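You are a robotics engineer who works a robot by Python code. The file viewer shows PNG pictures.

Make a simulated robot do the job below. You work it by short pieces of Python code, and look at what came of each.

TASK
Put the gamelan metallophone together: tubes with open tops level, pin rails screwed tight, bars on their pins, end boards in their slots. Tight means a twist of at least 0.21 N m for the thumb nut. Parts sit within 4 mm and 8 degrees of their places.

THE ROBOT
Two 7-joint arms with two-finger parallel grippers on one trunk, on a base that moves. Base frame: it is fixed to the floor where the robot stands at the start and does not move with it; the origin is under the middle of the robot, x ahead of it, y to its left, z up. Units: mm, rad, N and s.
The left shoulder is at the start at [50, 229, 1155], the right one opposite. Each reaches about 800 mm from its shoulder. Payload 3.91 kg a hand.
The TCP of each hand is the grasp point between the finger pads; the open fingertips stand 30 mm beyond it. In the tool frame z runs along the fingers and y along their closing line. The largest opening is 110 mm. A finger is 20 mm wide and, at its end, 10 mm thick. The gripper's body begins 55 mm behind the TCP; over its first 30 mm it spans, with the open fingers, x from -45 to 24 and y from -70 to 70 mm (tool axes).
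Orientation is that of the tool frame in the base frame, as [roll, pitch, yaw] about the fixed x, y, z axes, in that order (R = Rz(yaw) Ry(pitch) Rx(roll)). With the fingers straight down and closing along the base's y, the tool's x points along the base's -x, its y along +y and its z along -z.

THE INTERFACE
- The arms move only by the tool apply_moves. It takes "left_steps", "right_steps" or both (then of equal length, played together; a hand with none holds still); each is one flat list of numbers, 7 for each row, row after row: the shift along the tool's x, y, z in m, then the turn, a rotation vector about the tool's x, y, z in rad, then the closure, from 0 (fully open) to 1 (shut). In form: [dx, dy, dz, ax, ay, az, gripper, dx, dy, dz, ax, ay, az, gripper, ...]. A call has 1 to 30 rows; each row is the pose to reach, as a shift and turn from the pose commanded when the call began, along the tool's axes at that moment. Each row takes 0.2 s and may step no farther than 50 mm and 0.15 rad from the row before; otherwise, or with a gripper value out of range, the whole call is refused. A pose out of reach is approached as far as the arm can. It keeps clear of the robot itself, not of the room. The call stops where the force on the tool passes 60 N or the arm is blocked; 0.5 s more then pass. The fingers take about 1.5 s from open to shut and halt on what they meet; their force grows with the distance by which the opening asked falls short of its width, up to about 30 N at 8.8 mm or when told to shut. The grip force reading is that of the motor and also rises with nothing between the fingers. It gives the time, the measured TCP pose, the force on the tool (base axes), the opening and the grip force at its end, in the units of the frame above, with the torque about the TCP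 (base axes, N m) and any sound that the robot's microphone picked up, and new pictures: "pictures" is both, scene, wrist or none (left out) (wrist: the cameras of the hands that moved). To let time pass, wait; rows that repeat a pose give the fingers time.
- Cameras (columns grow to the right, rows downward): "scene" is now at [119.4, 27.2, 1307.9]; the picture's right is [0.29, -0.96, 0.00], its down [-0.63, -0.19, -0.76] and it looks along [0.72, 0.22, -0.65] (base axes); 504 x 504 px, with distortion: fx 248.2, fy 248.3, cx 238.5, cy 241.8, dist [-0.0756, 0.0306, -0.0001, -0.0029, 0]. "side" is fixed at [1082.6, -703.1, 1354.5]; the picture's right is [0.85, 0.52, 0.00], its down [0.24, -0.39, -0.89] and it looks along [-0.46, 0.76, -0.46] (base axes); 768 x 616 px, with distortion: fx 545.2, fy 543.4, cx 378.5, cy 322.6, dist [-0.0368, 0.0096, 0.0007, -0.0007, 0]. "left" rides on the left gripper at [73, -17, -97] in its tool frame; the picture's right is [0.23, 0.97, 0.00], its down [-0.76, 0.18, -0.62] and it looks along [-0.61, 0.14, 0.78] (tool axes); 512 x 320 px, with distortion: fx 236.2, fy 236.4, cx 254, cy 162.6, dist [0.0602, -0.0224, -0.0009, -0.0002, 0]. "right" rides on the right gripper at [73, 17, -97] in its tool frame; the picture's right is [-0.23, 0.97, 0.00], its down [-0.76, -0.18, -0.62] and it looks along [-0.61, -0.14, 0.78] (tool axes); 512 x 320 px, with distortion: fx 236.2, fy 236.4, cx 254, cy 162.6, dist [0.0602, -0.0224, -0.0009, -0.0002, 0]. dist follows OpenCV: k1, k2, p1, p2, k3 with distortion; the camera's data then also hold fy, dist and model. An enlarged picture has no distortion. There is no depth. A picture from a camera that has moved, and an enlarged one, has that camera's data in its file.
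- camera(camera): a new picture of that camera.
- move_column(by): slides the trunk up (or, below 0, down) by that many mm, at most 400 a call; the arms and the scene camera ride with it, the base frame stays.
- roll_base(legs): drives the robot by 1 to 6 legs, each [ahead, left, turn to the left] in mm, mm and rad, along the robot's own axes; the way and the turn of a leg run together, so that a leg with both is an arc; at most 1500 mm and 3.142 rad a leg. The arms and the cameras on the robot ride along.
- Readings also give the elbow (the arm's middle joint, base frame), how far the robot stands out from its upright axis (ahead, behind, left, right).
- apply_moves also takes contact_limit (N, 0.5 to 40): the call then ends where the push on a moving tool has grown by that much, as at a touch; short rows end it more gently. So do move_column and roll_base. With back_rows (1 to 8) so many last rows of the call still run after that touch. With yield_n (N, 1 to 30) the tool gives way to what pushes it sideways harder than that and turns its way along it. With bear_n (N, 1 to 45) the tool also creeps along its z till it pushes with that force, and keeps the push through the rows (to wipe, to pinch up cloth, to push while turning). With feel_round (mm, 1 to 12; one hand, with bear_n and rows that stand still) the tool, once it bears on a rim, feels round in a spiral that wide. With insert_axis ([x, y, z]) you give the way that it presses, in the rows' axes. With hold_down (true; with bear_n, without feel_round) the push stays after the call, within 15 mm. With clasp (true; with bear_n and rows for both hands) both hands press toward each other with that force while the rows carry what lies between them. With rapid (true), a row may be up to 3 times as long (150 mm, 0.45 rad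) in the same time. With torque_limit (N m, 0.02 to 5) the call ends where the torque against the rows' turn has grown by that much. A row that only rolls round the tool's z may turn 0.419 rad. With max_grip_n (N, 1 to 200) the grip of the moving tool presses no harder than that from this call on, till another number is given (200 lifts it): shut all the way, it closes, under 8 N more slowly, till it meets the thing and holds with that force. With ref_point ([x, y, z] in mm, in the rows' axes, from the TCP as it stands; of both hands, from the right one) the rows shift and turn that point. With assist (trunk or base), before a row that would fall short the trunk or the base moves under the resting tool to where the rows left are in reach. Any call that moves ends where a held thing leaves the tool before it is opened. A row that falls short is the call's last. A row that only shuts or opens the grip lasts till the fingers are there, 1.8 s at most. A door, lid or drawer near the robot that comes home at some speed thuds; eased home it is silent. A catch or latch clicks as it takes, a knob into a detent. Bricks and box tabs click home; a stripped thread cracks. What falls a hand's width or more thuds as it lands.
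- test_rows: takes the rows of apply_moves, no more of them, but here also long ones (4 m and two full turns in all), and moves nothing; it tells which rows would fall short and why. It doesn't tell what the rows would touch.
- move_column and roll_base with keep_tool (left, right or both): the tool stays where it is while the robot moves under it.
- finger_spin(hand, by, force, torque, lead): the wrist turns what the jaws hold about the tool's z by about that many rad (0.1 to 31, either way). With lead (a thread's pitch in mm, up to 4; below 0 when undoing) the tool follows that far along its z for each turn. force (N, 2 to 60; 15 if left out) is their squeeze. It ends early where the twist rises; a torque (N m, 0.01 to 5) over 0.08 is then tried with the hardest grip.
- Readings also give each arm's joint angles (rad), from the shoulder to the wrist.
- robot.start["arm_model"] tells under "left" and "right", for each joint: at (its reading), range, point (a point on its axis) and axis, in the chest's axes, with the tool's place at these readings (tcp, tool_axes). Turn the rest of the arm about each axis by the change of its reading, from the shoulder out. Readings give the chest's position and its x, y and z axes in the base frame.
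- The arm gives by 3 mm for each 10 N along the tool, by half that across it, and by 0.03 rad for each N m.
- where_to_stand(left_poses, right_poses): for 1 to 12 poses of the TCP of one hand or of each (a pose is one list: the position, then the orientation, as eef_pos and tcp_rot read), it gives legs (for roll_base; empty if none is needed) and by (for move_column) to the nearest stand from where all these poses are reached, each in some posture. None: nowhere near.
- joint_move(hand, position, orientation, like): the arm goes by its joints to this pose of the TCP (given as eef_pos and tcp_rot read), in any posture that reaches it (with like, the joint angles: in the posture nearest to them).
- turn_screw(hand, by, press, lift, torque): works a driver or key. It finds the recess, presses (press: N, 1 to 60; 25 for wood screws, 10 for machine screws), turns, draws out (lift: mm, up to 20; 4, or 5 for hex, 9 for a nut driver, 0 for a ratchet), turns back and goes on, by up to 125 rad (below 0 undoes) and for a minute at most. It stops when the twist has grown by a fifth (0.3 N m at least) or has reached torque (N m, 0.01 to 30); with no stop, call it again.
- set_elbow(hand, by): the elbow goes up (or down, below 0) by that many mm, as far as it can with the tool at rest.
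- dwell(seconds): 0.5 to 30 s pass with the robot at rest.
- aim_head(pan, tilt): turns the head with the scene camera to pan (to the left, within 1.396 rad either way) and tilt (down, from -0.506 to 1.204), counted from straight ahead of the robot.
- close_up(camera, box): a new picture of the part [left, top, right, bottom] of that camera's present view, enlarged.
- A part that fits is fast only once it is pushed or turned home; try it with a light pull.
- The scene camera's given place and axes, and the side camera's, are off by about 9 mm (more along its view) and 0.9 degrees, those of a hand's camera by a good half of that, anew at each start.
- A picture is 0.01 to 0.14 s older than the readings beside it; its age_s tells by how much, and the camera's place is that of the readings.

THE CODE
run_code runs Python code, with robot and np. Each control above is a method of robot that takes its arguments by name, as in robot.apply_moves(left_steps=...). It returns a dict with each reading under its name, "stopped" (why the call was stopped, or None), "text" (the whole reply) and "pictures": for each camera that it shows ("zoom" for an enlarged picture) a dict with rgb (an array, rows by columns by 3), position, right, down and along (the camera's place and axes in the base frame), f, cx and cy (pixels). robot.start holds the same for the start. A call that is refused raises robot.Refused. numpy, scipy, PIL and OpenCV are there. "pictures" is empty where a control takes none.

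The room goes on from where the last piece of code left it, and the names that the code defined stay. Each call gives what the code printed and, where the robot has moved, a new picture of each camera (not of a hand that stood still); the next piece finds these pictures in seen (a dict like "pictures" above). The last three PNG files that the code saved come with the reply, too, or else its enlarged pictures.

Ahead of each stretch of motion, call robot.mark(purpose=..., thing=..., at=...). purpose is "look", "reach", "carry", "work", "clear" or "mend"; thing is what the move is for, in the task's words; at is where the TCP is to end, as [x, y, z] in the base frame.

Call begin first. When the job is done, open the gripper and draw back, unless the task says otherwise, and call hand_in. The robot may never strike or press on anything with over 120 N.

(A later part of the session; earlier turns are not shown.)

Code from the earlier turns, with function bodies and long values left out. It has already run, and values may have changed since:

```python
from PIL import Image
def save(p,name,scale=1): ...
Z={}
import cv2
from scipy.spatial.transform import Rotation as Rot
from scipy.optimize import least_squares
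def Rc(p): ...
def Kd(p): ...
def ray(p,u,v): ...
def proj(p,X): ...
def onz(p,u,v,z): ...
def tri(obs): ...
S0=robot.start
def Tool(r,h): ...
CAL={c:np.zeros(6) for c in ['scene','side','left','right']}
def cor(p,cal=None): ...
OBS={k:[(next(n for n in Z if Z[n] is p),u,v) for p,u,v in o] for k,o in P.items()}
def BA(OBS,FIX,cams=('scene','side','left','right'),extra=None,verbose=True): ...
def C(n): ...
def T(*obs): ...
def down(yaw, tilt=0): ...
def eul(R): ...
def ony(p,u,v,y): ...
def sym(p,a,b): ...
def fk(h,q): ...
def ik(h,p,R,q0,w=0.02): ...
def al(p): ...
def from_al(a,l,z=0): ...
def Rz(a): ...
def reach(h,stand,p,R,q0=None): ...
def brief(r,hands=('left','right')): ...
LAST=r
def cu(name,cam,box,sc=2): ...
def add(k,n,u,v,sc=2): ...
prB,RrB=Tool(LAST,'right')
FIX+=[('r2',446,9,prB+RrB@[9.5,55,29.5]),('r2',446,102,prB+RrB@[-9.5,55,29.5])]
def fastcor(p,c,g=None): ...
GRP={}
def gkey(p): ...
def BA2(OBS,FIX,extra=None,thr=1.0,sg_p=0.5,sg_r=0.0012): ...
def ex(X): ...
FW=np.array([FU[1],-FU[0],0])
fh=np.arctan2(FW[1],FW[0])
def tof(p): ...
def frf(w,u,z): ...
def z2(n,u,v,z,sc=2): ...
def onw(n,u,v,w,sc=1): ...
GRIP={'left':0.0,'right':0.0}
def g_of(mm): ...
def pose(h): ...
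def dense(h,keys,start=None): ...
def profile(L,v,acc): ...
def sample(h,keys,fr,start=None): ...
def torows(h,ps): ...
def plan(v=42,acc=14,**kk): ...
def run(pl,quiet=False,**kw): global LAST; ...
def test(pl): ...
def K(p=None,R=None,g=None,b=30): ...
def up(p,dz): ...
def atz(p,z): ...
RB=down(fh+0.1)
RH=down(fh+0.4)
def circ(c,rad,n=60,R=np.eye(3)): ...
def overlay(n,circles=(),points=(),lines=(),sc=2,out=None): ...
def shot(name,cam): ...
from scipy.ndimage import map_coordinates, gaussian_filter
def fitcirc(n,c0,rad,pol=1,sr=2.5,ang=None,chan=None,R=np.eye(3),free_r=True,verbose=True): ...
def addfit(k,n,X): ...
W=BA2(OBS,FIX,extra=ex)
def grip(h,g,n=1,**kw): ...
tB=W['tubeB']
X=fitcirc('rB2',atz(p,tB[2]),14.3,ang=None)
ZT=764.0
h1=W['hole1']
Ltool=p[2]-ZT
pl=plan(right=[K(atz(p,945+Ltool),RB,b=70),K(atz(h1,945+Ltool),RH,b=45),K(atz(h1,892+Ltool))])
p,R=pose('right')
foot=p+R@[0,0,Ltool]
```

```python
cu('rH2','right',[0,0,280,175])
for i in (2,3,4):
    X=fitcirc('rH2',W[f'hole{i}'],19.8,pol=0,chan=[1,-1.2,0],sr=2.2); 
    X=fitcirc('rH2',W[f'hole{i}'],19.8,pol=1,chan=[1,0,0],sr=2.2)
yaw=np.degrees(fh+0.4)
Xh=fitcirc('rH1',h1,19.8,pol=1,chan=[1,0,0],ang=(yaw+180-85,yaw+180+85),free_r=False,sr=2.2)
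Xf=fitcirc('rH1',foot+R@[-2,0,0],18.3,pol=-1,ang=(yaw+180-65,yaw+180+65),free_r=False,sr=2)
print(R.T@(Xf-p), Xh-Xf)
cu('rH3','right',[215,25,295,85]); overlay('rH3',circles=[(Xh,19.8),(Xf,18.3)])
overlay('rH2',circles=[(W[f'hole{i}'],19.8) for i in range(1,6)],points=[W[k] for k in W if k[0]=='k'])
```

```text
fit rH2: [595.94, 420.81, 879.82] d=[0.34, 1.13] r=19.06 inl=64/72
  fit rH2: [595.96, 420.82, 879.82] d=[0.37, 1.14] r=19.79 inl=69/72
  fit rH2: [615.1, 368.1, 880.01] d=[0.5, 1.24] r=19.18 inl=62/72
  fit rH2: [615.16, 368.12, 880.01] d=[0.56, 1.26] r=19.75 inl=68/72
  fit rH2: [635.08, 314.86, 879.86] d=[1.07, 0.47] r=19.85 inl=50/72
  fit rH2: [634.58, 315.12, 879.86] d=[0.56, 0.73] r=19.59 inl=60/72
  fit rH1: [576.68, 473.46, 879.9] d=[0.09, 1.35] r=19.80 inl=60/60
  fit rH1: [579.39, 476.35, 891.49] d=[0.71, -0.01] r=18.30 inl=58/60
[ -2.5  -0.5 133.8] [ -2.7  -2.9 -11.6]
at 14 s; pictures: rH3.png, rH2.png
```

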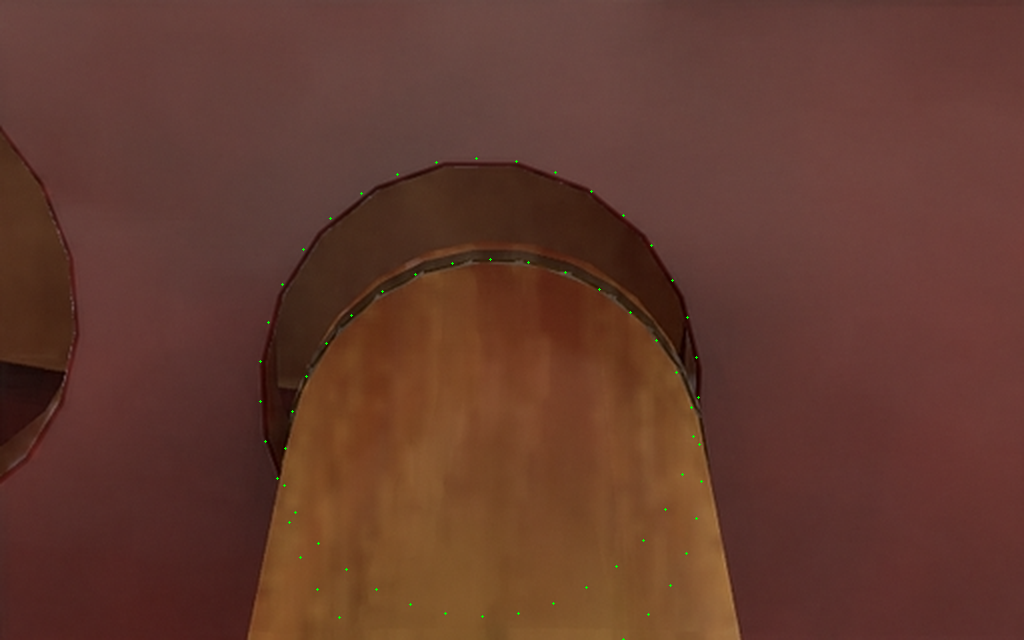

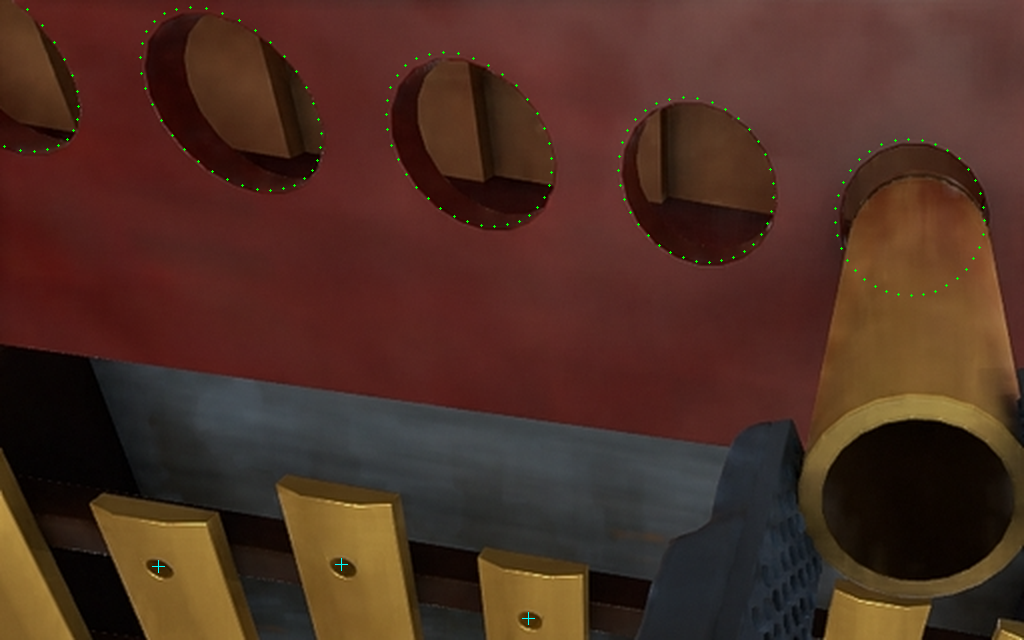

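```python
for i in (2,3,4):
    addfit(f'hole{i}','rH2',fitcirc('rH2',W[f'hole{i}'],19.8,pol=1,chan=[1,0,0],sr=2.2,verbose=False))
addfit('hole1','rH1',Xh)
for k,u,v in [('k2n',530,621),('k3n',343,568),('k4n',160,569)]: pass
for k,u,v in [('rail1N',971,154)]: add(k,'rH1',u,v)
tgt=Xh-RH@np.array([-0.6,-0.1,0]); g=GRIP['right']
zs=[889,886]+list(np.linspace(880,787,8))+[784.5,782.5,781,779.5,778,776.5,775]
p,R=pose('right')
ps=[(atz(tgt,z+Ltool),RH,g) for z in zs]
r=run({'right':ps},contact_limit=4)
print('foot z',pose('right')[0][2]-Ltool)
```

```text
[right 17 rows t=19.5] at [576.7 473.7 919.7] err [ 0.5  0.6 10.9] rot err [-4.8 -4.5 -2.3] F [0.0, -0.4, 0.2] T [0.0, -0.01, -0.08] open 34.5 gf 29.6 q [1.593, -0.37, -1.733, 1.497, -1.538, 1.408, -1.676] cz [390.5, 203.8, 1156.9]
STOPPED: stopped in row 13 (right hand): the force on the tool changed by as much as was asked; the commanded pose now lies on the row's line, as far along as the tool got
  | ["right joints allow a turn about the tool's z of: [4.712, -1.222]", "stopped in row 13 (right hand): the force on the tool changed by as much as was asked; the commanded pose now lies on the row's line, as far along as the tool got"]
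foot z 785.9000000000001
at 20 s; pictures: scene, right, side
```

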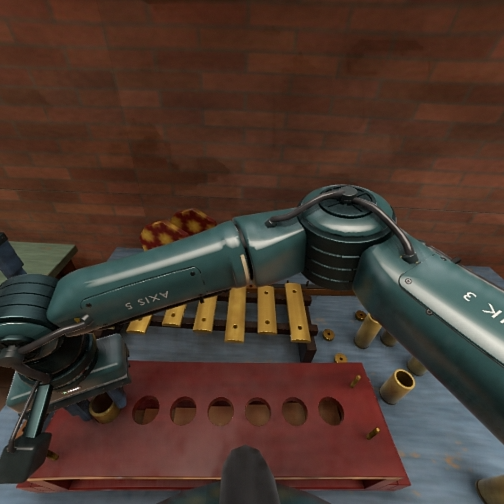

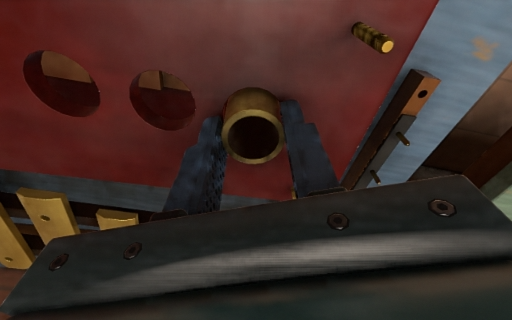

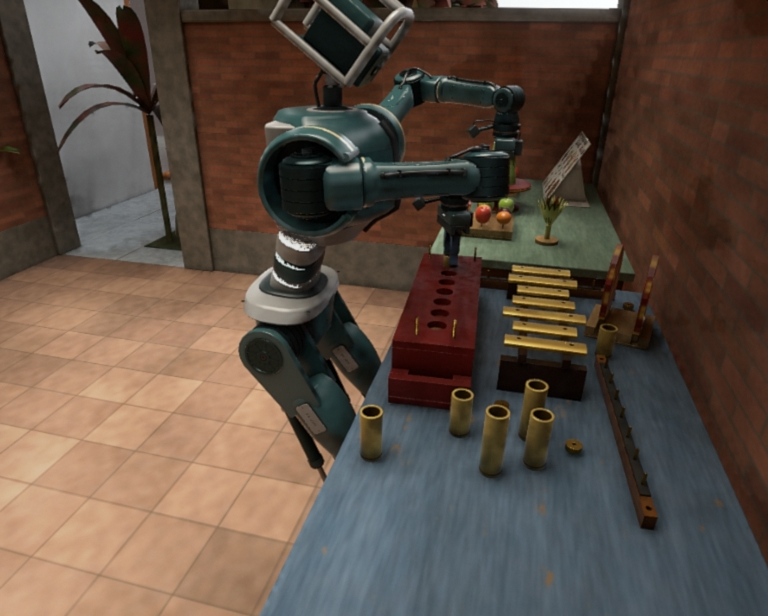

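```python
cu('rH4','right',[10,10,230,150]); cu('rH5','right',[200,0,460,170])
for i in (2,3):
    X=fitcirc('rH4',W[f'hole{i}'],19.8,pol=1,chan=[1,0,0],sr=2.2); addfit(f'hole{i}','rH4',X)
p,R=pose('right'); X=fitcirc('rH5',p+R@[0,0,12.2],14.3); print(R.T@(X-p))
overlay('rH4',circles=[(W[f'hole{i}'],19.8) for i in range(1,6)],points=[W[k] for k in W if k[0]=='k'])
overlay('rH5',circles=[(W['hole1'],19.8)],points=[W['stud_LN_top'],W['stud_LN_base'],W['rail1N']])
```

```text
fit rH4: [594.93, 420.67, 879.82] d=[-0.67, 1.0] r=19.71 inl=65/72
  fit rH4: [614.23, 367.98, 880.01] d=[-0.38, 1.12] r=19.52 inl=63/72
  fit rH5: [574.41, 473.25, 907.5] d=[-2.34, -0.39] r=14.26 inl=70/72
[ 2.   1.3 12.2]
at 20 s; pictures: rH4.png, rH5.png
```

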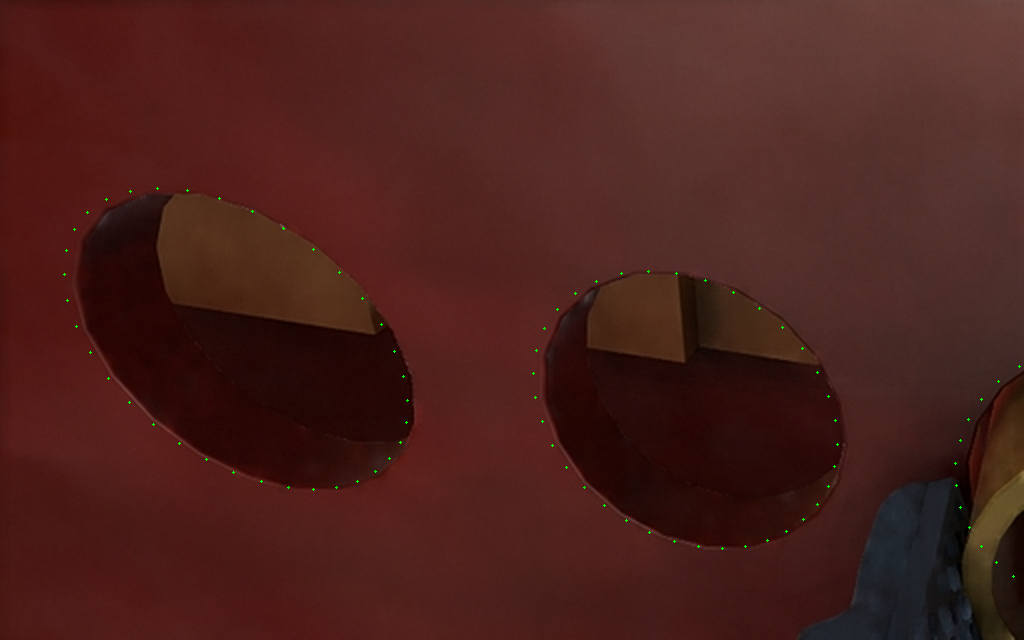

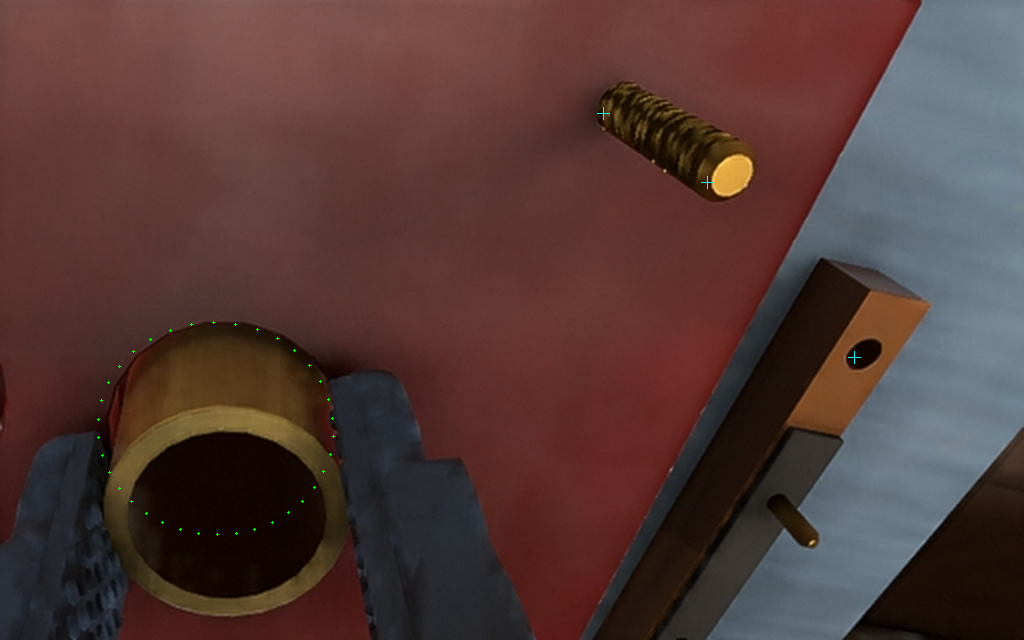

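```python
r=robot.camera(camera='right'); print(r['text']); print([k for k in r])
def camtool(z,h):
    s=1 if h=='right' else -1
    Rt=np.array([[-0.2272*s,0.9738,0],[-0.7614,-0.1776*s,-0.6234],[-0.6071,-0.1417*s,0.7819]]).T
    U,_,Vt=np.linalg.svd(Rc(z)); R=(U@Vt)@Rt.T; U,_,Vt=np.linalg.svd(R); R=U@Vt
    return np.array(z['position'])-R@np.array([73,17*s,-97.]),R
for n in('rB0','rB2','rH1','rH5'):
    p,R=camtool(Z[n],'right'); print(n,p,Rot.from_matrix(R).as_euler('xyz').round(4).tolist())
print(LAST['right_eef_pos'],LAST['right_tcp_rot'])
for h in('left','right'):
    p,R=Tool(S0,h); z=S0['pictures'][h]; print(h,(R.T@(z['position']-p)).round(2).tolist(),(R.T@Rc(z)).T.round(4).tolist())
```

```text
taken
['stopped', 'text', 'taken', 'pictures']
rB0 [807.6 -67.1 940.6] [-3.1408, -0.0021, -2.6909]
rB2 [808.  -66.1 899.7] [3.1395, 0.0003, -2.6926]
rH1 [ 578.2  475.3 1027.1] [3.1365, -0.0048, -2.3968]
rH5 [574.4 473.7 920.7] [-3.1352, -0.0005, -2.3959]
[576.7, 473.7, 919.7] [-3.135, 0.0, -2.395]
left [72.85, -15.65, -95.83] [[0.2252, 0.9743, -0.0026], [-0.7638, 0.175, -0.6213], [-0.6048, 0.1418, 0.7837]]
right [72.83, 17.83, -97.51] [[-0.2268, 0.974, -0.0016], [-0.7615, -0.1784, -0.6231], [-0.6072, -0.1402, 0.7821]]
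at 20 s; pictures: none, as the robot has not moved
```

```python
def nomcam(h):
    s=1 if h=='right' else -1
    rt=np.array([-17*s,73,0.]); rt/=np.linalg.norm(rt); hz=np.array([73,17*s,0.])/np.hypot(73,17)
    al_=-0.6222*hz+np.array([0,0,np.sqrt(1-.6222**2)]); dn=np.cross(al_,rt)
    return np.array([73,17*s,-97.]),np.array([rt,dn,al_]).T
def camtool(z,h):
    t,Rt=nomcam(h); U,_,Vt=np.linalg.svd(Rc(z)); R=(U@Vt)@Rt.T
    return np.array(z['position'])-R@t,R
def fuse(rd,z,h):
    p1,R1=rd; p2,R2=camtool(z,h)
    return 0.6*p1+0.4*p2, Rot.from_rotvec(0.5*Rot.from_matrix(R2@R1.T).as_rotvec()).as_matrix()@R1
def repose(z,h,est):
    t,Rt=nomcam(h); p,R=est; z['position']=p+R@t; z['right'],z['down'],z['along']=(R@Rt).T; z.pop('_R',None); z['tcp']=est
EST={}
def update(hands=('left','right')):
    for h in hands:
        z=robot.camera(camera=h)['pictures'][h]; EST[h]=fuse(Tool(LAST,h),z,h)
def pose(h): return EST[h][0].copy(),EST[h][1].copy()
def E(p,e): return np.array(p,float),Rot.from_euler('xyz',e).as_matrix()
for ns,h,rd in [(['l1','l2','l3','left0'],'left',Tool(S0,'left')),(['l4','l5'],'left',E([613.4,677.1,1065.2],[-3.141,0.001,-2.794])),(['r1','r2','r3'],'right',E([874.3,24.3,1090.4],[3.141,0.001,-2.796])),
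    (['rB0','rB1'],'right',(np.array([806.7,-68.3,940.7]),Rot.from_rotvec([.001,-.0006,.0017]).as_matrix()@RB)),(['rB2'],'right',(np.array([808.2,-67.3,897.8]),Rot.from_rotvec([.001,-.0006,.0017]).as_matrix()@RB)),
    (['rH1','rH2','rH3'],'right',(np.array([578.4,474.9,1025.3]),Rot.from_rotvec([.0008,.0089,-.0023]).as_matrix()@RH)),(['rH4','rH5'],'right',Tool(LAST,'right'))]:
    est=fuse(rd,Z[ns[0]],h)
    for n in ns: repose(Z[n],h,est)
update()
def cu(name,cam,box,sc=2):
    r=robot.close_up(camera=cam,box=[int(b) for b in box]); z=dict(r['pictures']['zoom']); z['cam']=cam
    if cam in EST: repose(z,cam,EST[cam])
    Z[name]=z
    if sc: save(z,name+'.png',sc)
    return z
def shot(name,cam):
    r=robot.camera(camera=cam); z=dict(r['pictures'][cam]); z['cam']=cam
    if cam in EST: repose(z,cam,EST[cam])
    Z[name]=z; return z
def look(name,cam,X,half=60,sc=2):
    z=shot('_tmp',cam); q=proj(cor(z),X); q0=(q.min(0)+q.max(0))/2; Hh,Ww=z['rgb'].shape[:2]
    hx=max(half,(q[:,0].max()-q[:,0].min())/2+half*.5); hy=max(hx*Hh/Ww,(q[:,1].max()-q[:,1].min())/2+half*.4)
    return cu(name,cam,[max(q0[0]-hx,0),max(q0[1]-hy,0),min(q0[0]+hx,Ww),min(q0[1]+hy,Hh)],sc)
def run(pl,quiet=False,**kw):
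    global LAST
    r=robot.apply_moves(**{h+'_steps':torows(h,ps) for h,ps in pl.items()},**kw); LAST=r; update()
    for h,ps in pl.items():
        GRIP[h]=ps[-1][2]; p,R=pose(h)
        if not quiet: print(f"[{h} {len(ps)} rows t={r['time_s']}] at {p} err {p-ps[-1][0]} rot err {Rot.from_matrix(R@ps[-1][1].T).as_rotvec()*1000} F {r[h+'_ft_force']} T {r[h+'_torque']} open {r[h+'_opening']} gf {r[h+'_gripper_force']} q {np.round(r[h+'_joint angles'],2).tolist()} cz {r['chest position'][2]}")
    extra=[l for l in r['text'].split('\n') if not any(l.startswith(k) for k in('time_s','left_','right_','trunk travel','robot x','stands out','chest ','head pan','right joints allow','left joints allow'))]
    if extra or r['stopped']: print('  |',extra or r['stopped'])
    return r
# tool-frame constraints: (picture,u,v,point in tool,sigma per tool axis)
FIXT=[(n,u,v,Z[n]['tcp'][1].T@(X-(pl_ if 0 else (Tool(S0,'left')[0] if n[0]=='l' else prB))),) for n,u,v,X in []]
FIXT=[('l2',372,95,[9.5,-55,29.5],[.8,.6,.8]),('l2',376,278,[-9.5,-55,29.5],[.8,.6,.8]),('l3',190,77,[9.5,55,29.5],[.8,.6,.8]),('l3',113,226,[-9.5,55,29.5],[.8,.6,.8]),
      ('r2',446,9,[9.5,55,29.5],[.8,.6,.8]),('r2',446,102,[-9.5,55,29.5],[.8,.6,.8])]
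FIX=[f for f in FIX if Z[f[0]]['cam'] in('scene','side')]
for n in('rB2','rH5'):
    p,R=Z[n]['tcp']; X=fitcirc(n,p+R@[0,0,12.2],14.3); print(R.T@(X-p)); FIXT.append((n,*proj(C(n),X)[0],[0,0,12.2],[2,.15,.8]))
add('stud_LN_top','rH5',732,175); add('rail1N','rH5',863,354)
_BA2=BA2
def BA3(extra=ex,thr=1.0,show=False):
    cams=list(CAL); names=[k for k in OBS if len({gkey(Z[n]) for n,_,_ in OBS[k]})>1]
    X0=np.array([W[k] if k in W else tri([(cor(Z[n]),u,v) for n,u,v in OBS[k]])[0] for k in names])
    L=[(i,n,u,v) for i,k in enumerate(names) for n,u,v in OBS[k]]+[(-1-j,n,u,v) for j,(n,u,v,_) in enumerate(FIX)]
    gs=sorted({gkey(Z[n]) for _,n,_,_ in L}); rep={gkey(Z[n]):Z[n] for _,n,_,_ in L}
    gi=np.array([gs.index(gkey(Z[n])) for _,n,_,_ in L]); pi=np.array([i if i>=0 else len(names)-1-i for i,_,_,_ in L])
    FX=np.array([f[3] for f in FIX]).reshape(-1,3)
    def dirn(n,u,v):
        K_,d=Kd(Z[n]); x=cv2.undistortPointsIter(np.array([[[u,v]]],float),K_,d,None,None,(3,100,1e-9))[0,0]; w=np.r_[x,1]; return w/np.linalg.norm(w)
    D=np.array([dirn(n,u,v) for _,n,u,v in L]); F=np.array([Z[n]['f'] for _,n,_,_ in L]); isfix=np.array([i<0 for i,_,_,_ in L])
    DT=[dirn(n,u,v) for n,u,v,_,_ in FIXT]
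    E1=np.cross(D,[0,1,0]); E1/=np.linalg.norm(E1,axis=1)[:,None]; E2=np.cross(D,E1)
    x0=np.concatenate([CAL[c] for c in cams]+[GRP.get(g,np.zeros(6)) for g in gs]+[X0.ravel()]); n1=6*len(cams); n2=n1+6*len(gs)
    SG=np.array([[.5]*3+[.0017]*3 if g[0] in('left','right') else [1.]*3+[.002]*3 for g in gs]); ci=np.array([cams.index(g[0]) for g in gs])
    O0=np.array([rep[g]['position'] for g in gs]); R0=np.array([fastcor(rep[g],np.zeros(6))[1] for g in gs]); NC={h:nomcam(h) for h in('left','right')}
    def res(x,full=False):
        cal=x[:n1].reshape(-1,6); G=x[n1:n2].reshape(-1,6); X=x[n2:].reshape(-1,3); Rcal=Rot.from_rotvec(cal[:,3:]).as_matrix()
        O=O0+np.einsum('nij,nj->ni',R0,cal[ci,:3])+G[:,:3]; RR=Rot.from_rotvec(G[:,3:]).as_matrix()@R0@Rcal[ci]
        Y=np.einsum('ni,nij->nj',np.vstack([X,FX])[pi]-O[gi],RR[gi]); d=np.linalg.norm(Y,axis=1)
        e=np.c_[(Y*E1).sum(1),(Y*E2).sum(1)]; et=[]
        for (n,u,v,Xt,sg),dd in zip(FIXT,DT):
            h=Z[n]['cam']; t,Rt=NC[h]; j=cams.index(h); o=t+Rt@cal[j,:3]; w=Rt@Rcal[j]@dd; sg=np.array(sg)
            a=(o-Xt)/sg; b=w/sg; et.append(a-b*(a@b)/(b@b))
        if full: return e,et
        sg=np.where(isfix,1.4,np.hypot(0.7*d/F,0.15))
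        r=[(e/sg[:,None]).ravel(),(G/SG).ravel()]+et
        for j,c in enumerate(cams): r.append(cal[j]/np.array([6]*3+[.011]*3 if c in('scene','side') else [3.3]*3+[.006]*3))
        if extra: r.append(extra(dict(zip(names,X))))
        return np.concatenate(r)
    s=least_squares(res,x0,loss='soft_l1',f_scale=2,x_scale='jac',max_nfev=15)
    e,et=res(s.x,True); print('rms',np.sqrt((e[~isfix]**2).mean()).round(2),'tool',np.round([np.linalg.norm(a) for a in et],1))
    for (i,n,u,v),ee in zip(L,e):
        if np.linalg.norm(ee)>thr and i>=0: print('  ',names[i],n,ee)
    for c,v in zip(cams,s.x[:n1].reshape(-1,6)): CAL[c]=v; print(c,v[:3].round(2).tolist(),np.degrees(v[3:]).round(2).tolist())
    for g,v in zip(gs,s.x[n1:n2].reshape(-1,6)):
        GRP[g]=v
        if show: print('  grp',g[0],rep[g]['position'],v[:3],(v[3:]*1000).round(1))
    W.update(dict(zip(names,s.x[n2:].reshape(-1,3))))
BA3(show=True); print({k:W[k] for k in W if k[:4] in('tube','hole','stud')})
```

```text
fit rB2: [807.14, -67.32, 886.4] d=[-1.04, -0.5] r=14.13 inl=72/72
[ 1.2  0.  12.2]
  fit rH5: [575.1, 472.9, 907.94] d=[-0.78, -0.74] r=14.12 inl=70/72
[ 1.1 -0.  12.2]
rms 0.25 tool [0.3 0.4 0.2 0.4 0.5 0.5 0.3 0.3]
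   stud_LN_top h1 [ 1.  -0.1]
   tubeG h9 [ 0.  -1.3]
scene [-5.52, 4.86, 15.91] [0.44, 0.74, -1.25]
side [-5.19, -3.12, -3.07] [0.29, 0.25, -0.41]
left [2.16, 0.07, -3.22] [-0.57, -0.12, 0.33]
right [0.38, 2.64, 2.01] [-0.31, -0.0, 0.15]
  grp left [ 296.8  352.2 1162. ] [ 0.1 -0.2  0.2] [ 0.1 -1.  -0.4]
  grp left [ 550.1  636.4 1162. ] [-0.2  0.1  0. ] [-0.   0.4 -0.1]
  grp right [ 510.2  437.1 1017. ] [-0.1 -0.5 -0.2] [-0.1  0.5 -0.9]
  grp right [ 513.9  438.  1123.5] [ 0.  -0.1 -0. ] [-0.6 -0.2 -0.4]
  grp right [ 734.   -84.3 1037.7] [-0.1  0.5 -0. ] [0.9 0.2 0.5]
  grp right [ 799.9   15.6 1187.5] [ 0.2 -0.1  0.3] [-0.3 -0.6  0.6]
  grp scene [ 119.4   27.2 1307.9] [-0.3  0.2  0.3] [ 0.1 -0.1  0.1]
  grp scene [ 489.5  240.1 1283.2] [ 0.1 -0.1 -0. ] [-0.1 -0.2 -0. ]
  grp scene [ 508.2  246.9 1312.9] [ 0.3  0.1 -0.5] [-0.6 -0.1  0. ]
  grp side [1082.6 -703.1 1354.5] [-0.1 -0.1  0.1] [ 0.3 -0.1 -0. ]
{'stud_RN_top': array([675.1, 104.4, 914.9]), 'stud_RN_base': array([675.1, 103.8, 878.9]), 'stud_RF_top': array([739.8, 128.1, 915.7]), 'stud_RF_base': array([740.5, 127.2, 878.8]), 'stud_LN_top': array([508.5, 494.9, 915. ]), 'stud_LN_base': array([508.5, 495.2, 878.6]), 'stud_LF_top': array([616.5, 533.9, 915. ]), 'stud_LF_base': array([616.6, 534.7, 878.7]), 'hole7': array([691.9, 157.5, 879.2]), 'hole1': array([577. , 473.1, 879.2]), 'tubeA': array([ 710.1, -112. ,  848.7]), 'tubeB': array([807.6, -66.5, 884.8]), 'tubeC': array([808.2,  20.5, 839.5]), 'tubeD': array([890.3, -44.2, 875.2]), 'tubeE': array([944.8,   9.1, 856.9]), 'tubeF': array([916.2,  72.5, 866.2]), 'tubeG': array([970.9, 433.3, 829.8]), 'hole2': array([596.1, 420.6, 879.1]), 'hole3': array([615.2, 368. , 879.2]), 'hole4': array([634.5, 315.2, 879.1]), 'hole5': array([653.5, 262.7, 879.2]), 'hole6':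 array([672.6, 210.2, 879.3])}
at 20 s; pictures: none, as the robot has not moved
```

```python
ZT=761.5
def hold(h,g,n=1):
    p,R=pose(h); return [(p,R,g)]*n
def release_then(h,gopen,keys,v=42,**kw):
    first=hold(h,gopen); GRIP[h]=gopen; pl=plan(v=v,**{h:keys}); return run({h:first+pl[h]},**kw)
def tube_grab(k,Rg,dz=13):
    t=W['tube'+k]; n='rT'+k
    look(n,'right',t,half=50,sc=0); X=fitcirc(n,t,14.15); 
    assert np.linalg.norm(X-t)<3
    if 'tube'+k in OBS: addfit('tube'+k,n,X)
    tgt=X-Rg[:,2]*dz
    pl=plan(right=[K(tgt,Rg)]); pl['right'].append((tgt,Rg,g_of(24))); run(pl)
    p,R=pose('right'); look(n+'g','right',t,half=60,sc=0); X=fitcirc(n+'g',atz(X,t[2]),14.15); off=R.T@(X-p); print('top in tool',off)
    return off,t[2]-ZT,R.T@np.array([0,0,-1.])
robot.mark(purpose='clear',thing='longest tube',at=up(pose('right')[0],60).tolist())
p,R=pose('right'); grip('right',g_of(48),quiet=True)
t=W['tubeD']; robot.mark(purpose='reach',thing='second tube',at=up(t,13).tolist())
run(plan(right=[K(atz(p,995),R,b=40),K(atz(t,985),RB,g_of(60),b=40),K(up(t,52))]))
offD,lenD,axD=tube_grab('D',RB)
```

```text
[right 20 rows t=24.4] at [890.7 -47.3 928.6] err [ 0.3 -3.1  1.4] rot err [2.5 2.9 0.6] F [-0.2, 0.8, -0.3] T [-0.02, 0.0, -0.01] open 60.4 gf 0.1 q [1.52, 1.42, -1.64, 1.92, -1.62, 1.46, -2.74] cz 1158.7
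  | ['the trunk leant on something, up to 15 N']
  fit rTD: [890.81, -44.4, 875.2] d=[0.47, -0.16] r=14.44 inl=72/72
[right 4 rows t=26.1] at [891.2 -42.7 886.9] err [ 0.4  1.7 -1.3] rot err [-0.5 -1.5 -0.3] F [1.5, -0.1, 0.2] T [0.03, -0.01, 0.03] open 33.7 gf 29.9 q [1.43, 1.39, -1.68, 1.9, -1.68, 1.34, -2.72] cz 1158.7
  | ['the trunk leant on something, up to 7 N']
  fit rTDg: [890.55, -43.45, 875.2] d=[-0.26, 0.94] r=14.47 inl=72/72
top in tool [ 0.9 -0.4 11.7]
at 26 s; pictures: scene, right, side, 073_zoom.png, 078_zoom.png
```

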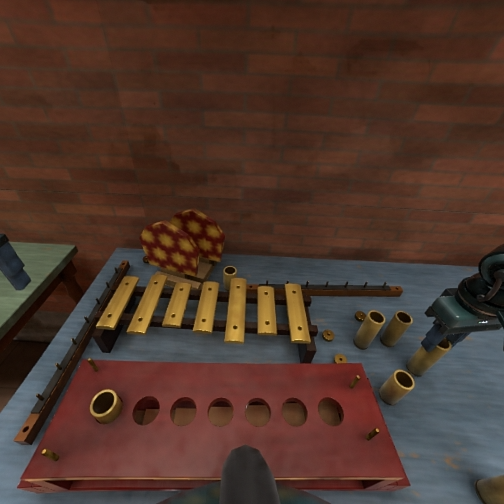

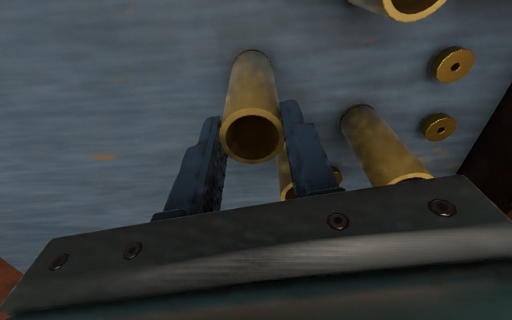

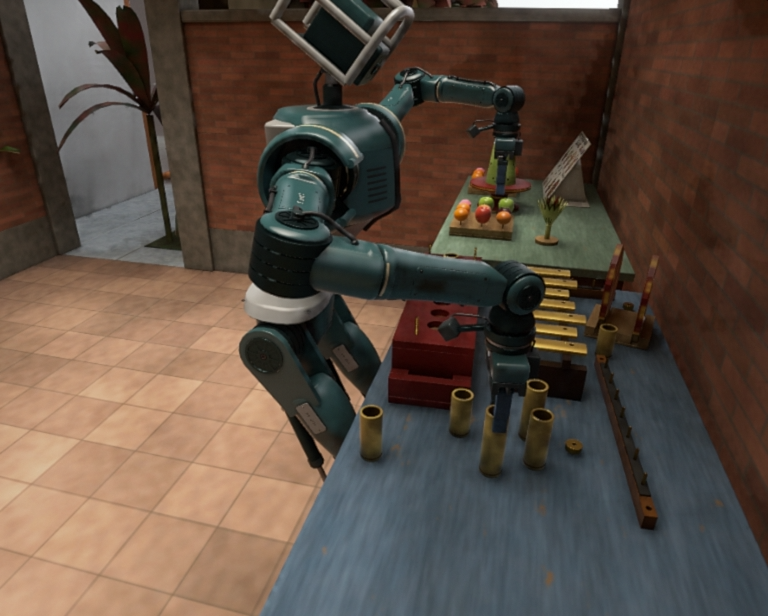

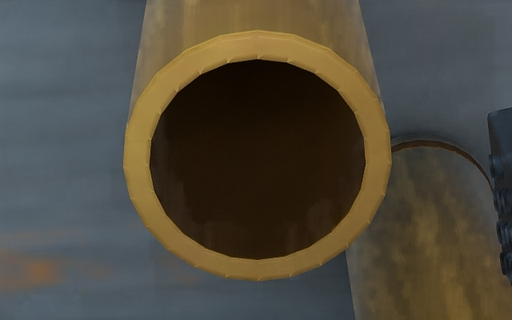

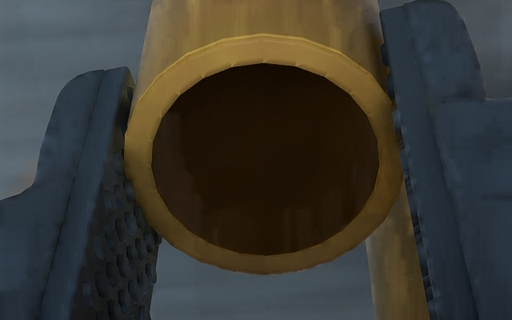

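```python
print(LAST['text'])
cu('s9','side',[220,220,440,500],1)
cu('s10','side',[230,0,470,250],1)
```

```text
time_s: 26.1
left_eef_pos: [613.5, 677.1, 1065.1]
left_tcp_rot: [-3.141, 0.001, -2.794]
left_ft_force: [-1.0, 0.2, -0.5]
left_torque: [-0.01, 0.02, 0.02]
left_opening: 110.1
left_gripper_force: 0.1
left_joint angles: [-0.339, 1.944, 0.456, 2.002, 1.929, -1.506, 0.567]
left_elbow: [314.9, 722.6, 1268.1]
right_eef_pos: [891.4, -43.5, 886.7]
right_tcp_rot: [3.142, 0.001, -2.693]
right_ft_force: [1.5, -0.1, 0.2]
right_torque: [0.03, -0.01, 0.03]
right_opening: 33.7
right_gripper_force: 29.9
right_joint angles: [1.431, 1.391, -1.682, 1.897, -1.679, 1.344, -2.721]
right_elbow: [688.6, -249.8, 1147.9]
right joints allow a turn about the tool's z of: [5.585, -0.175]
the trunk leant on something, up to 7 N
trunk travel left (down, up): [-377.0, 126.0]
robot x, y, heading: [391.0, 204.9, 0.353]
stands out: [434.0, 295.0, 586.0, 591.0]
chest position: [389.6, 203.6, 1158.7]
chest axes: [[0.9404, 0.3401, -0.0001], [-0.3401, 0.9404, 0.0], [0.0001, 0.0, 1.0]]
head pan, tilt: [0.0, 0.661]
at 26 s; pictures: s9.png, s10.png
```

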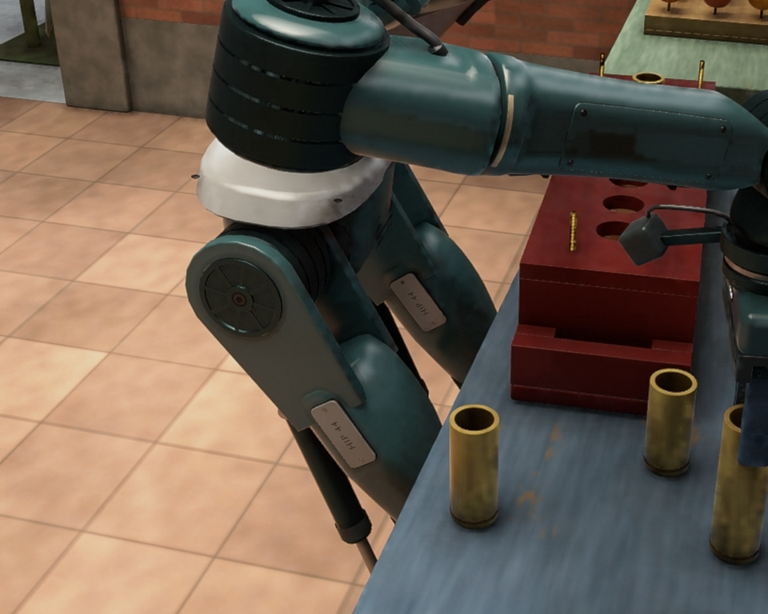

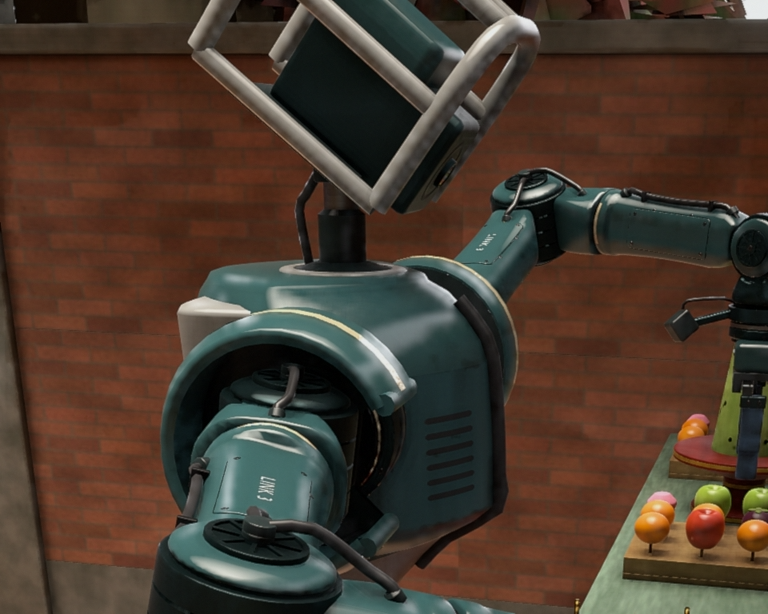

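```python
r=robot.dwell(seconds=0.5); LAST=r; update(); print(r['text'])
# thigh outline against the table edge
for nm,uv in dict(thigh_top=(365,338),thigh_mid=(415,370),thigh_low=(440,418)).items():
    o,d=ray(C('s9'),*uv); c0=np.array([391,204.9,0]); hd=np.array([np.cos(.353),np.sin(.353),0]); lf=np.array([-hd[1],hd[0],0])
    X=o+d*(-132-(o-c0)@lf)/(d@lf); print(nm,(X-c0)@hd,X[2],al(X))
print('edge',al(onz(C('s9'),441,428,ZT)),al(onz(C('s9'),360,600,ZT)),al(onz(C('s9'),515,280,ZT)))
```

```text
time_s: 26.6
left_eef_pos: [613.5, 677.1, 1065.1]
left_tcp_rot: [-3.141, 0.001, -2.794]
left_ft_force: [0.3, -0.7, -0.5]
left_mean force: [0.27, -0.11, 0.1]
left_torque: [-0.02, -0.01, -0.03]
left_opening: 110.1
left_gripper_force: 0.0
left_joint angles: [-0.339, 1.944, 0.456, 2.002, 1.929, -1.506, 0.567]
left_elbow: [314.9, 722.6, 1268.1]
right_eef_pos: [891.4, -43.6, 886.6]
right_tcp_rot: [3.142, 0.001, -2.693]
right_ft_force: [0.3, -0.2, 0.6]
right_mean force: [-0.65, -0.26, -0.08]
right_torque: [0.03, -0.01, -0.04]
right_opening: 33.7
right_gripper_force: 30.2
right_joint angles: [1.431, 1.391, -1.682, 1.897, -1.679, 1.344, -2.721]
right_elbow: [688.6, -249.8, 1147.9]
the trunk leant on something, up to 5 N
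trunk travel left (down, up): [-377.0, 126.0]
robot x, y, heading: [391.0, 204.9, 0.353]
stands out: [434.0, 295.0, 586.0, 591.0]
chest position: [389.6, 203.6, 1158.7]
chest axes: [[0.9404, 0.3401, -0.0001], [-0.3401, 0.9404, 0.0], [0.0001, 0.0, 1.0]]
head pan, tilt: [0.0, 0.661]
thigh_top 22.117426123300607 724.9379512905111 [463.3 -49.5 724.9]
thigh_mid 72.69546582521511 693.7849419983615 [513.8 -46.7 693.8]
thigh_low 97.73748364242319 638.8852224707841 [538.8 -45.4 638.9]
edge [ 592.  -219.9  761.5] [ 593.1 -421.6  761.5] [595.   40.1 761.5]
at 27 s; pictures: scene, side
```

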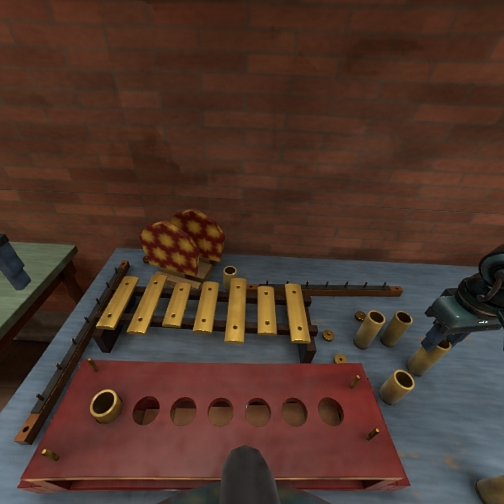

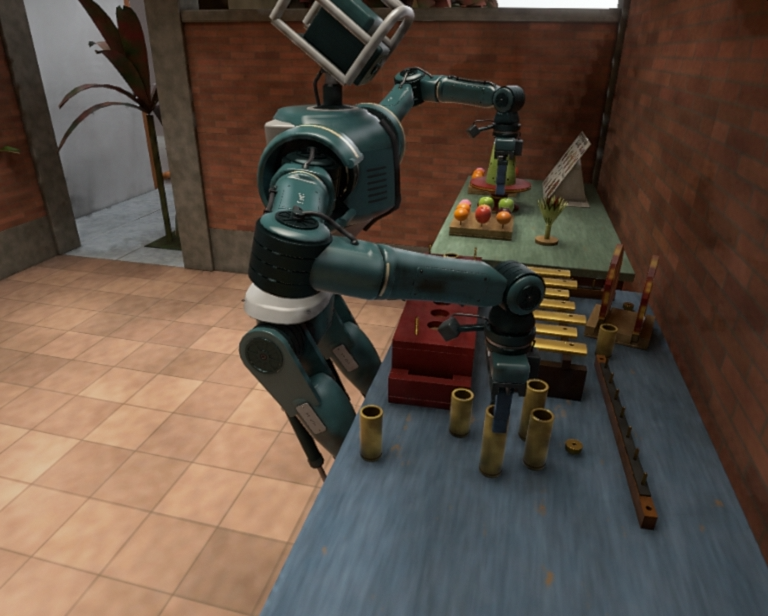

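```python
def shift(a,b,box):
    A=cv2.cvtColor(np.asarray(a['rgb']).astype(np.uint8),cv2.COLOR_RGB2GRAY).astype(np.float32); B=cv2.cvtColor(np.asarray(b['rgb']).astype(np.uint8),cv2.COLOR_RGB2GRAY).astype(np.float32)
    l,t,r_,b_=box; wm=np.eye(2,3,dtype=np.float32); cc,wm=cv2.findTransformECC(A[t:b_,l:r_],B[t:b_,l:r_],wm,cv2.MOTION_TRANSLATION); return round(cc,3),wm[:,2].round(2).tolist()
cu('s4b','side',[350,370,670,540],0)
print('tubeA',shift(Z['s4'],Z['s4b'],(10,170,100,330)),'rail',shift(Z['s4'],Z['s4b'],(650,330,760,500)),'frame',shift(Z['s4'],Z['s4b'],(80,60,170,200)))
shot('sideN','side'); print('wall',shift(Z['side0'],Z['sideN'],(20,20,180,100)) if 0 else '', 'table corner',shift(Z['side0'],Z['sideN'],(250,520,340,610)),'far',shift(Z['side0'],Z['sideN'],(590,230,700,380)))
cu('h13','scene',[100,420,400,504],2)
im=Image.fromarray(np.asarray(Z['scene0']['rgb']).astype(np.uint8)).crop((30,250,504,420)).resize((1422,510),Image.LANCZOS); im.point(lambda x:min(255,int(x*1.7))).save('under.png')
```

```text
tubeA (0.947, [0.49000000953674316, -0.009999999776482582]) rail (0.993, [-0.23000000417232513, -0.029999999329447746]) frame (0.993, [0.019999999552965164, 0.09000000357627869])
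wall  table corner (0.84, [-0.3499999940395355, 0.029999999329447746]) far (0.999, [-0.019999999552965164, -0.029999999329447746])
at 27 s; pictures: h13.png, under.png
```

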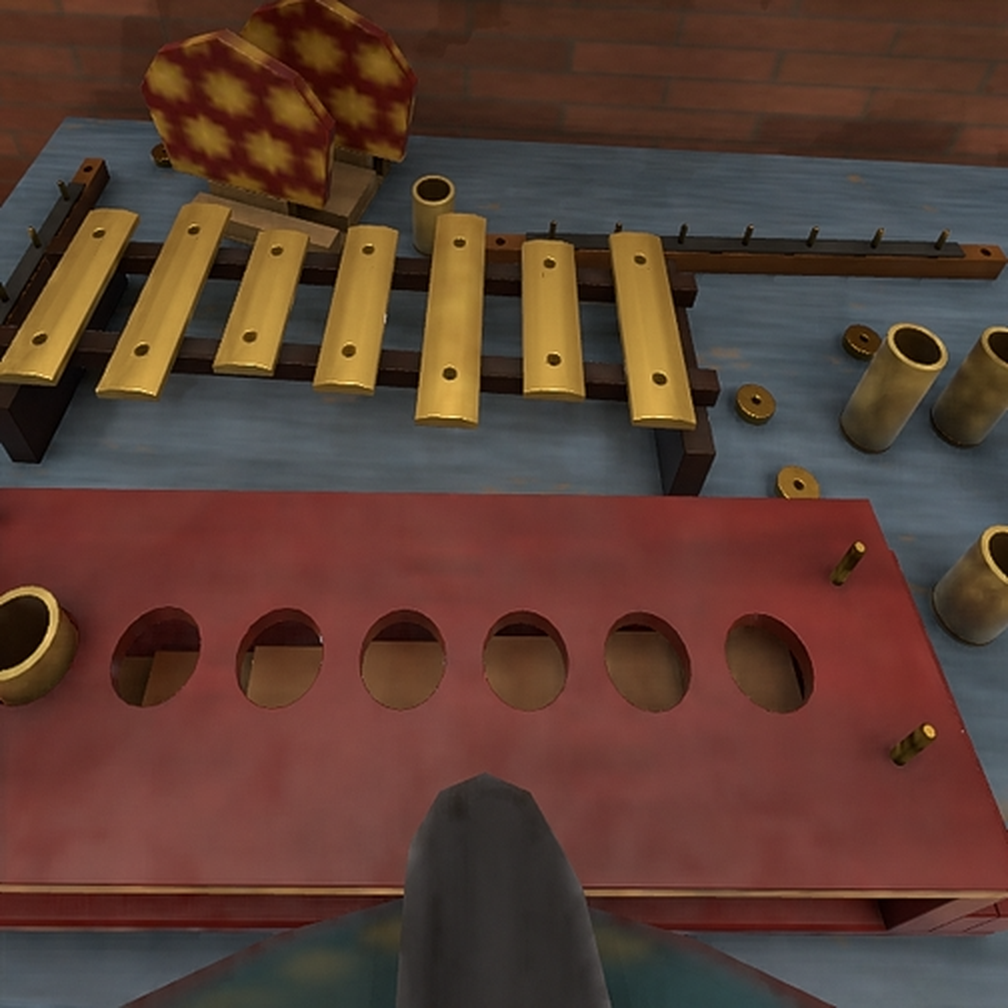

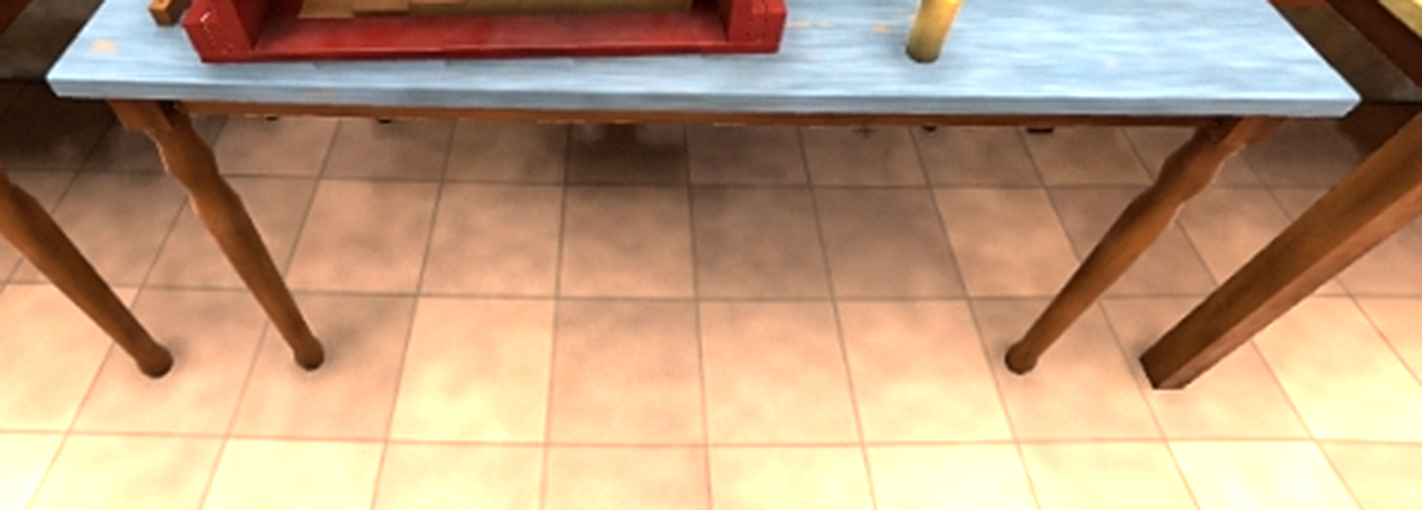

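```python
h2=W['hole2']; p,R=pose('right'); Ltool=p[2]-ZT
robot.mark(purpose='carry',thing='second tube',at=atz(h2,792+Ltool).tolist())
r=run(plan(right=[K(atz(p,930+Ltool),RB)])); print(r['trunk travel left (down, up)'])
```

```text
[right 7 rows t=28.4] at [ 892.3  -42.2 1055.9] err [1.1 0.5 0.5] rot err [-1.9 -2.7 -0.3] F [-0.3, 1.1, -0.8] T [0.0, -0.02, 0.0] open 33.7 gf 30.3 q [1.8, 1.38, -1.54, 1.89, -1.45, 1.8, -2.72] cz 1156.7
  | ['the trunk leant on something, up to 5 N']
[-377.0, 126.0]
at 28 s; pictures: scene, right, side
```

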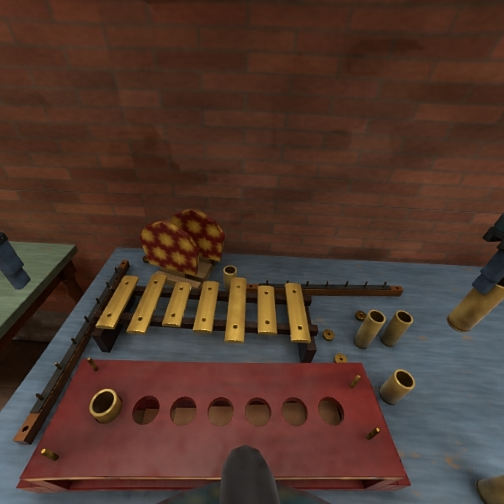

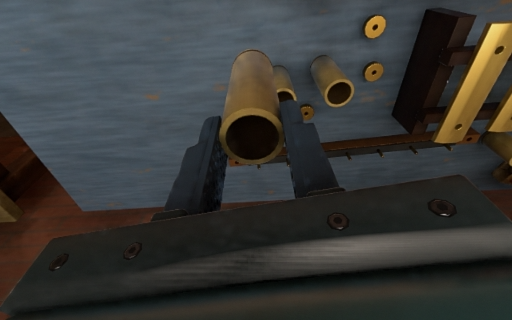

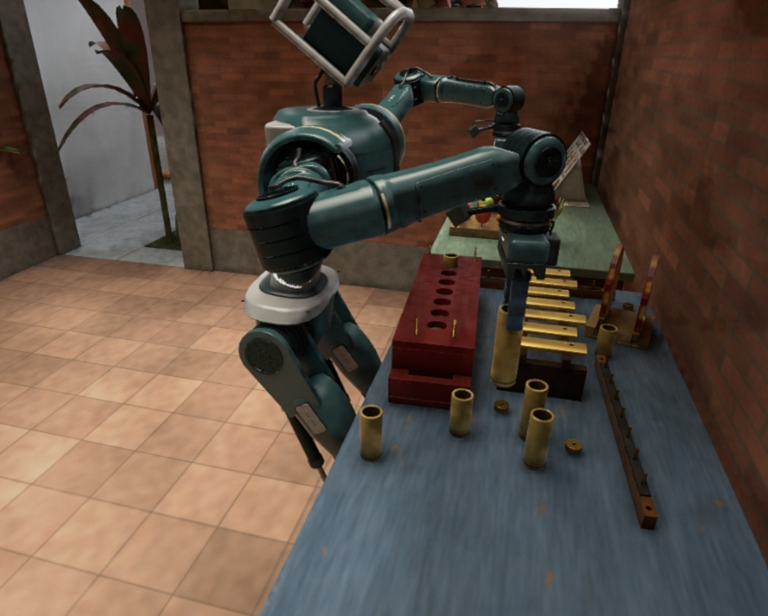

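```python
robot.mark(purpose='mend',thing='trunk contact',at=(pose('right')[0]-15*FW).tolist())
r=robot.roll_base(legs=[[-15,0,0]]); LAST=r; update(); brief(r,()); print([l for l in r['text'].split('\n') if 'lean' in l or 'bump' in l])
robot.mark(purpose='carry',thing='second tube',at=atz(h2,792+Ltool).tolist())
footD=offD+axD*lenD
def over(hx,Rh,foot,z): return atz(hx,z)-Rh@foot
p,R=pose('right')
r=run(plan(right=[K(over(h2,RH,footD,940),RH,b=35),K(over(h2,RH,footD,890))]))
```

```text
t=29.5 stopped=None
  base [375.6, 200.1, 0.347] chest [375.2, 198.8, 1156.2]
[]
[right 17 rows t=33.2] at [ 596.6  422.2 1014. ] err [-0.1  0.7 -1.5] rot err [ 0.2 -4.9  0.7] F [0.1, -0.3, -0.1] T [0.03, 0.0, 0.02] open 33.7 gf 29.5 q [1.8, -0.17, -1.6, 1.69, -1.35, 1.48, -1.7] cz 1156.1
at 33 s; pictures: scene, right, left, side
```

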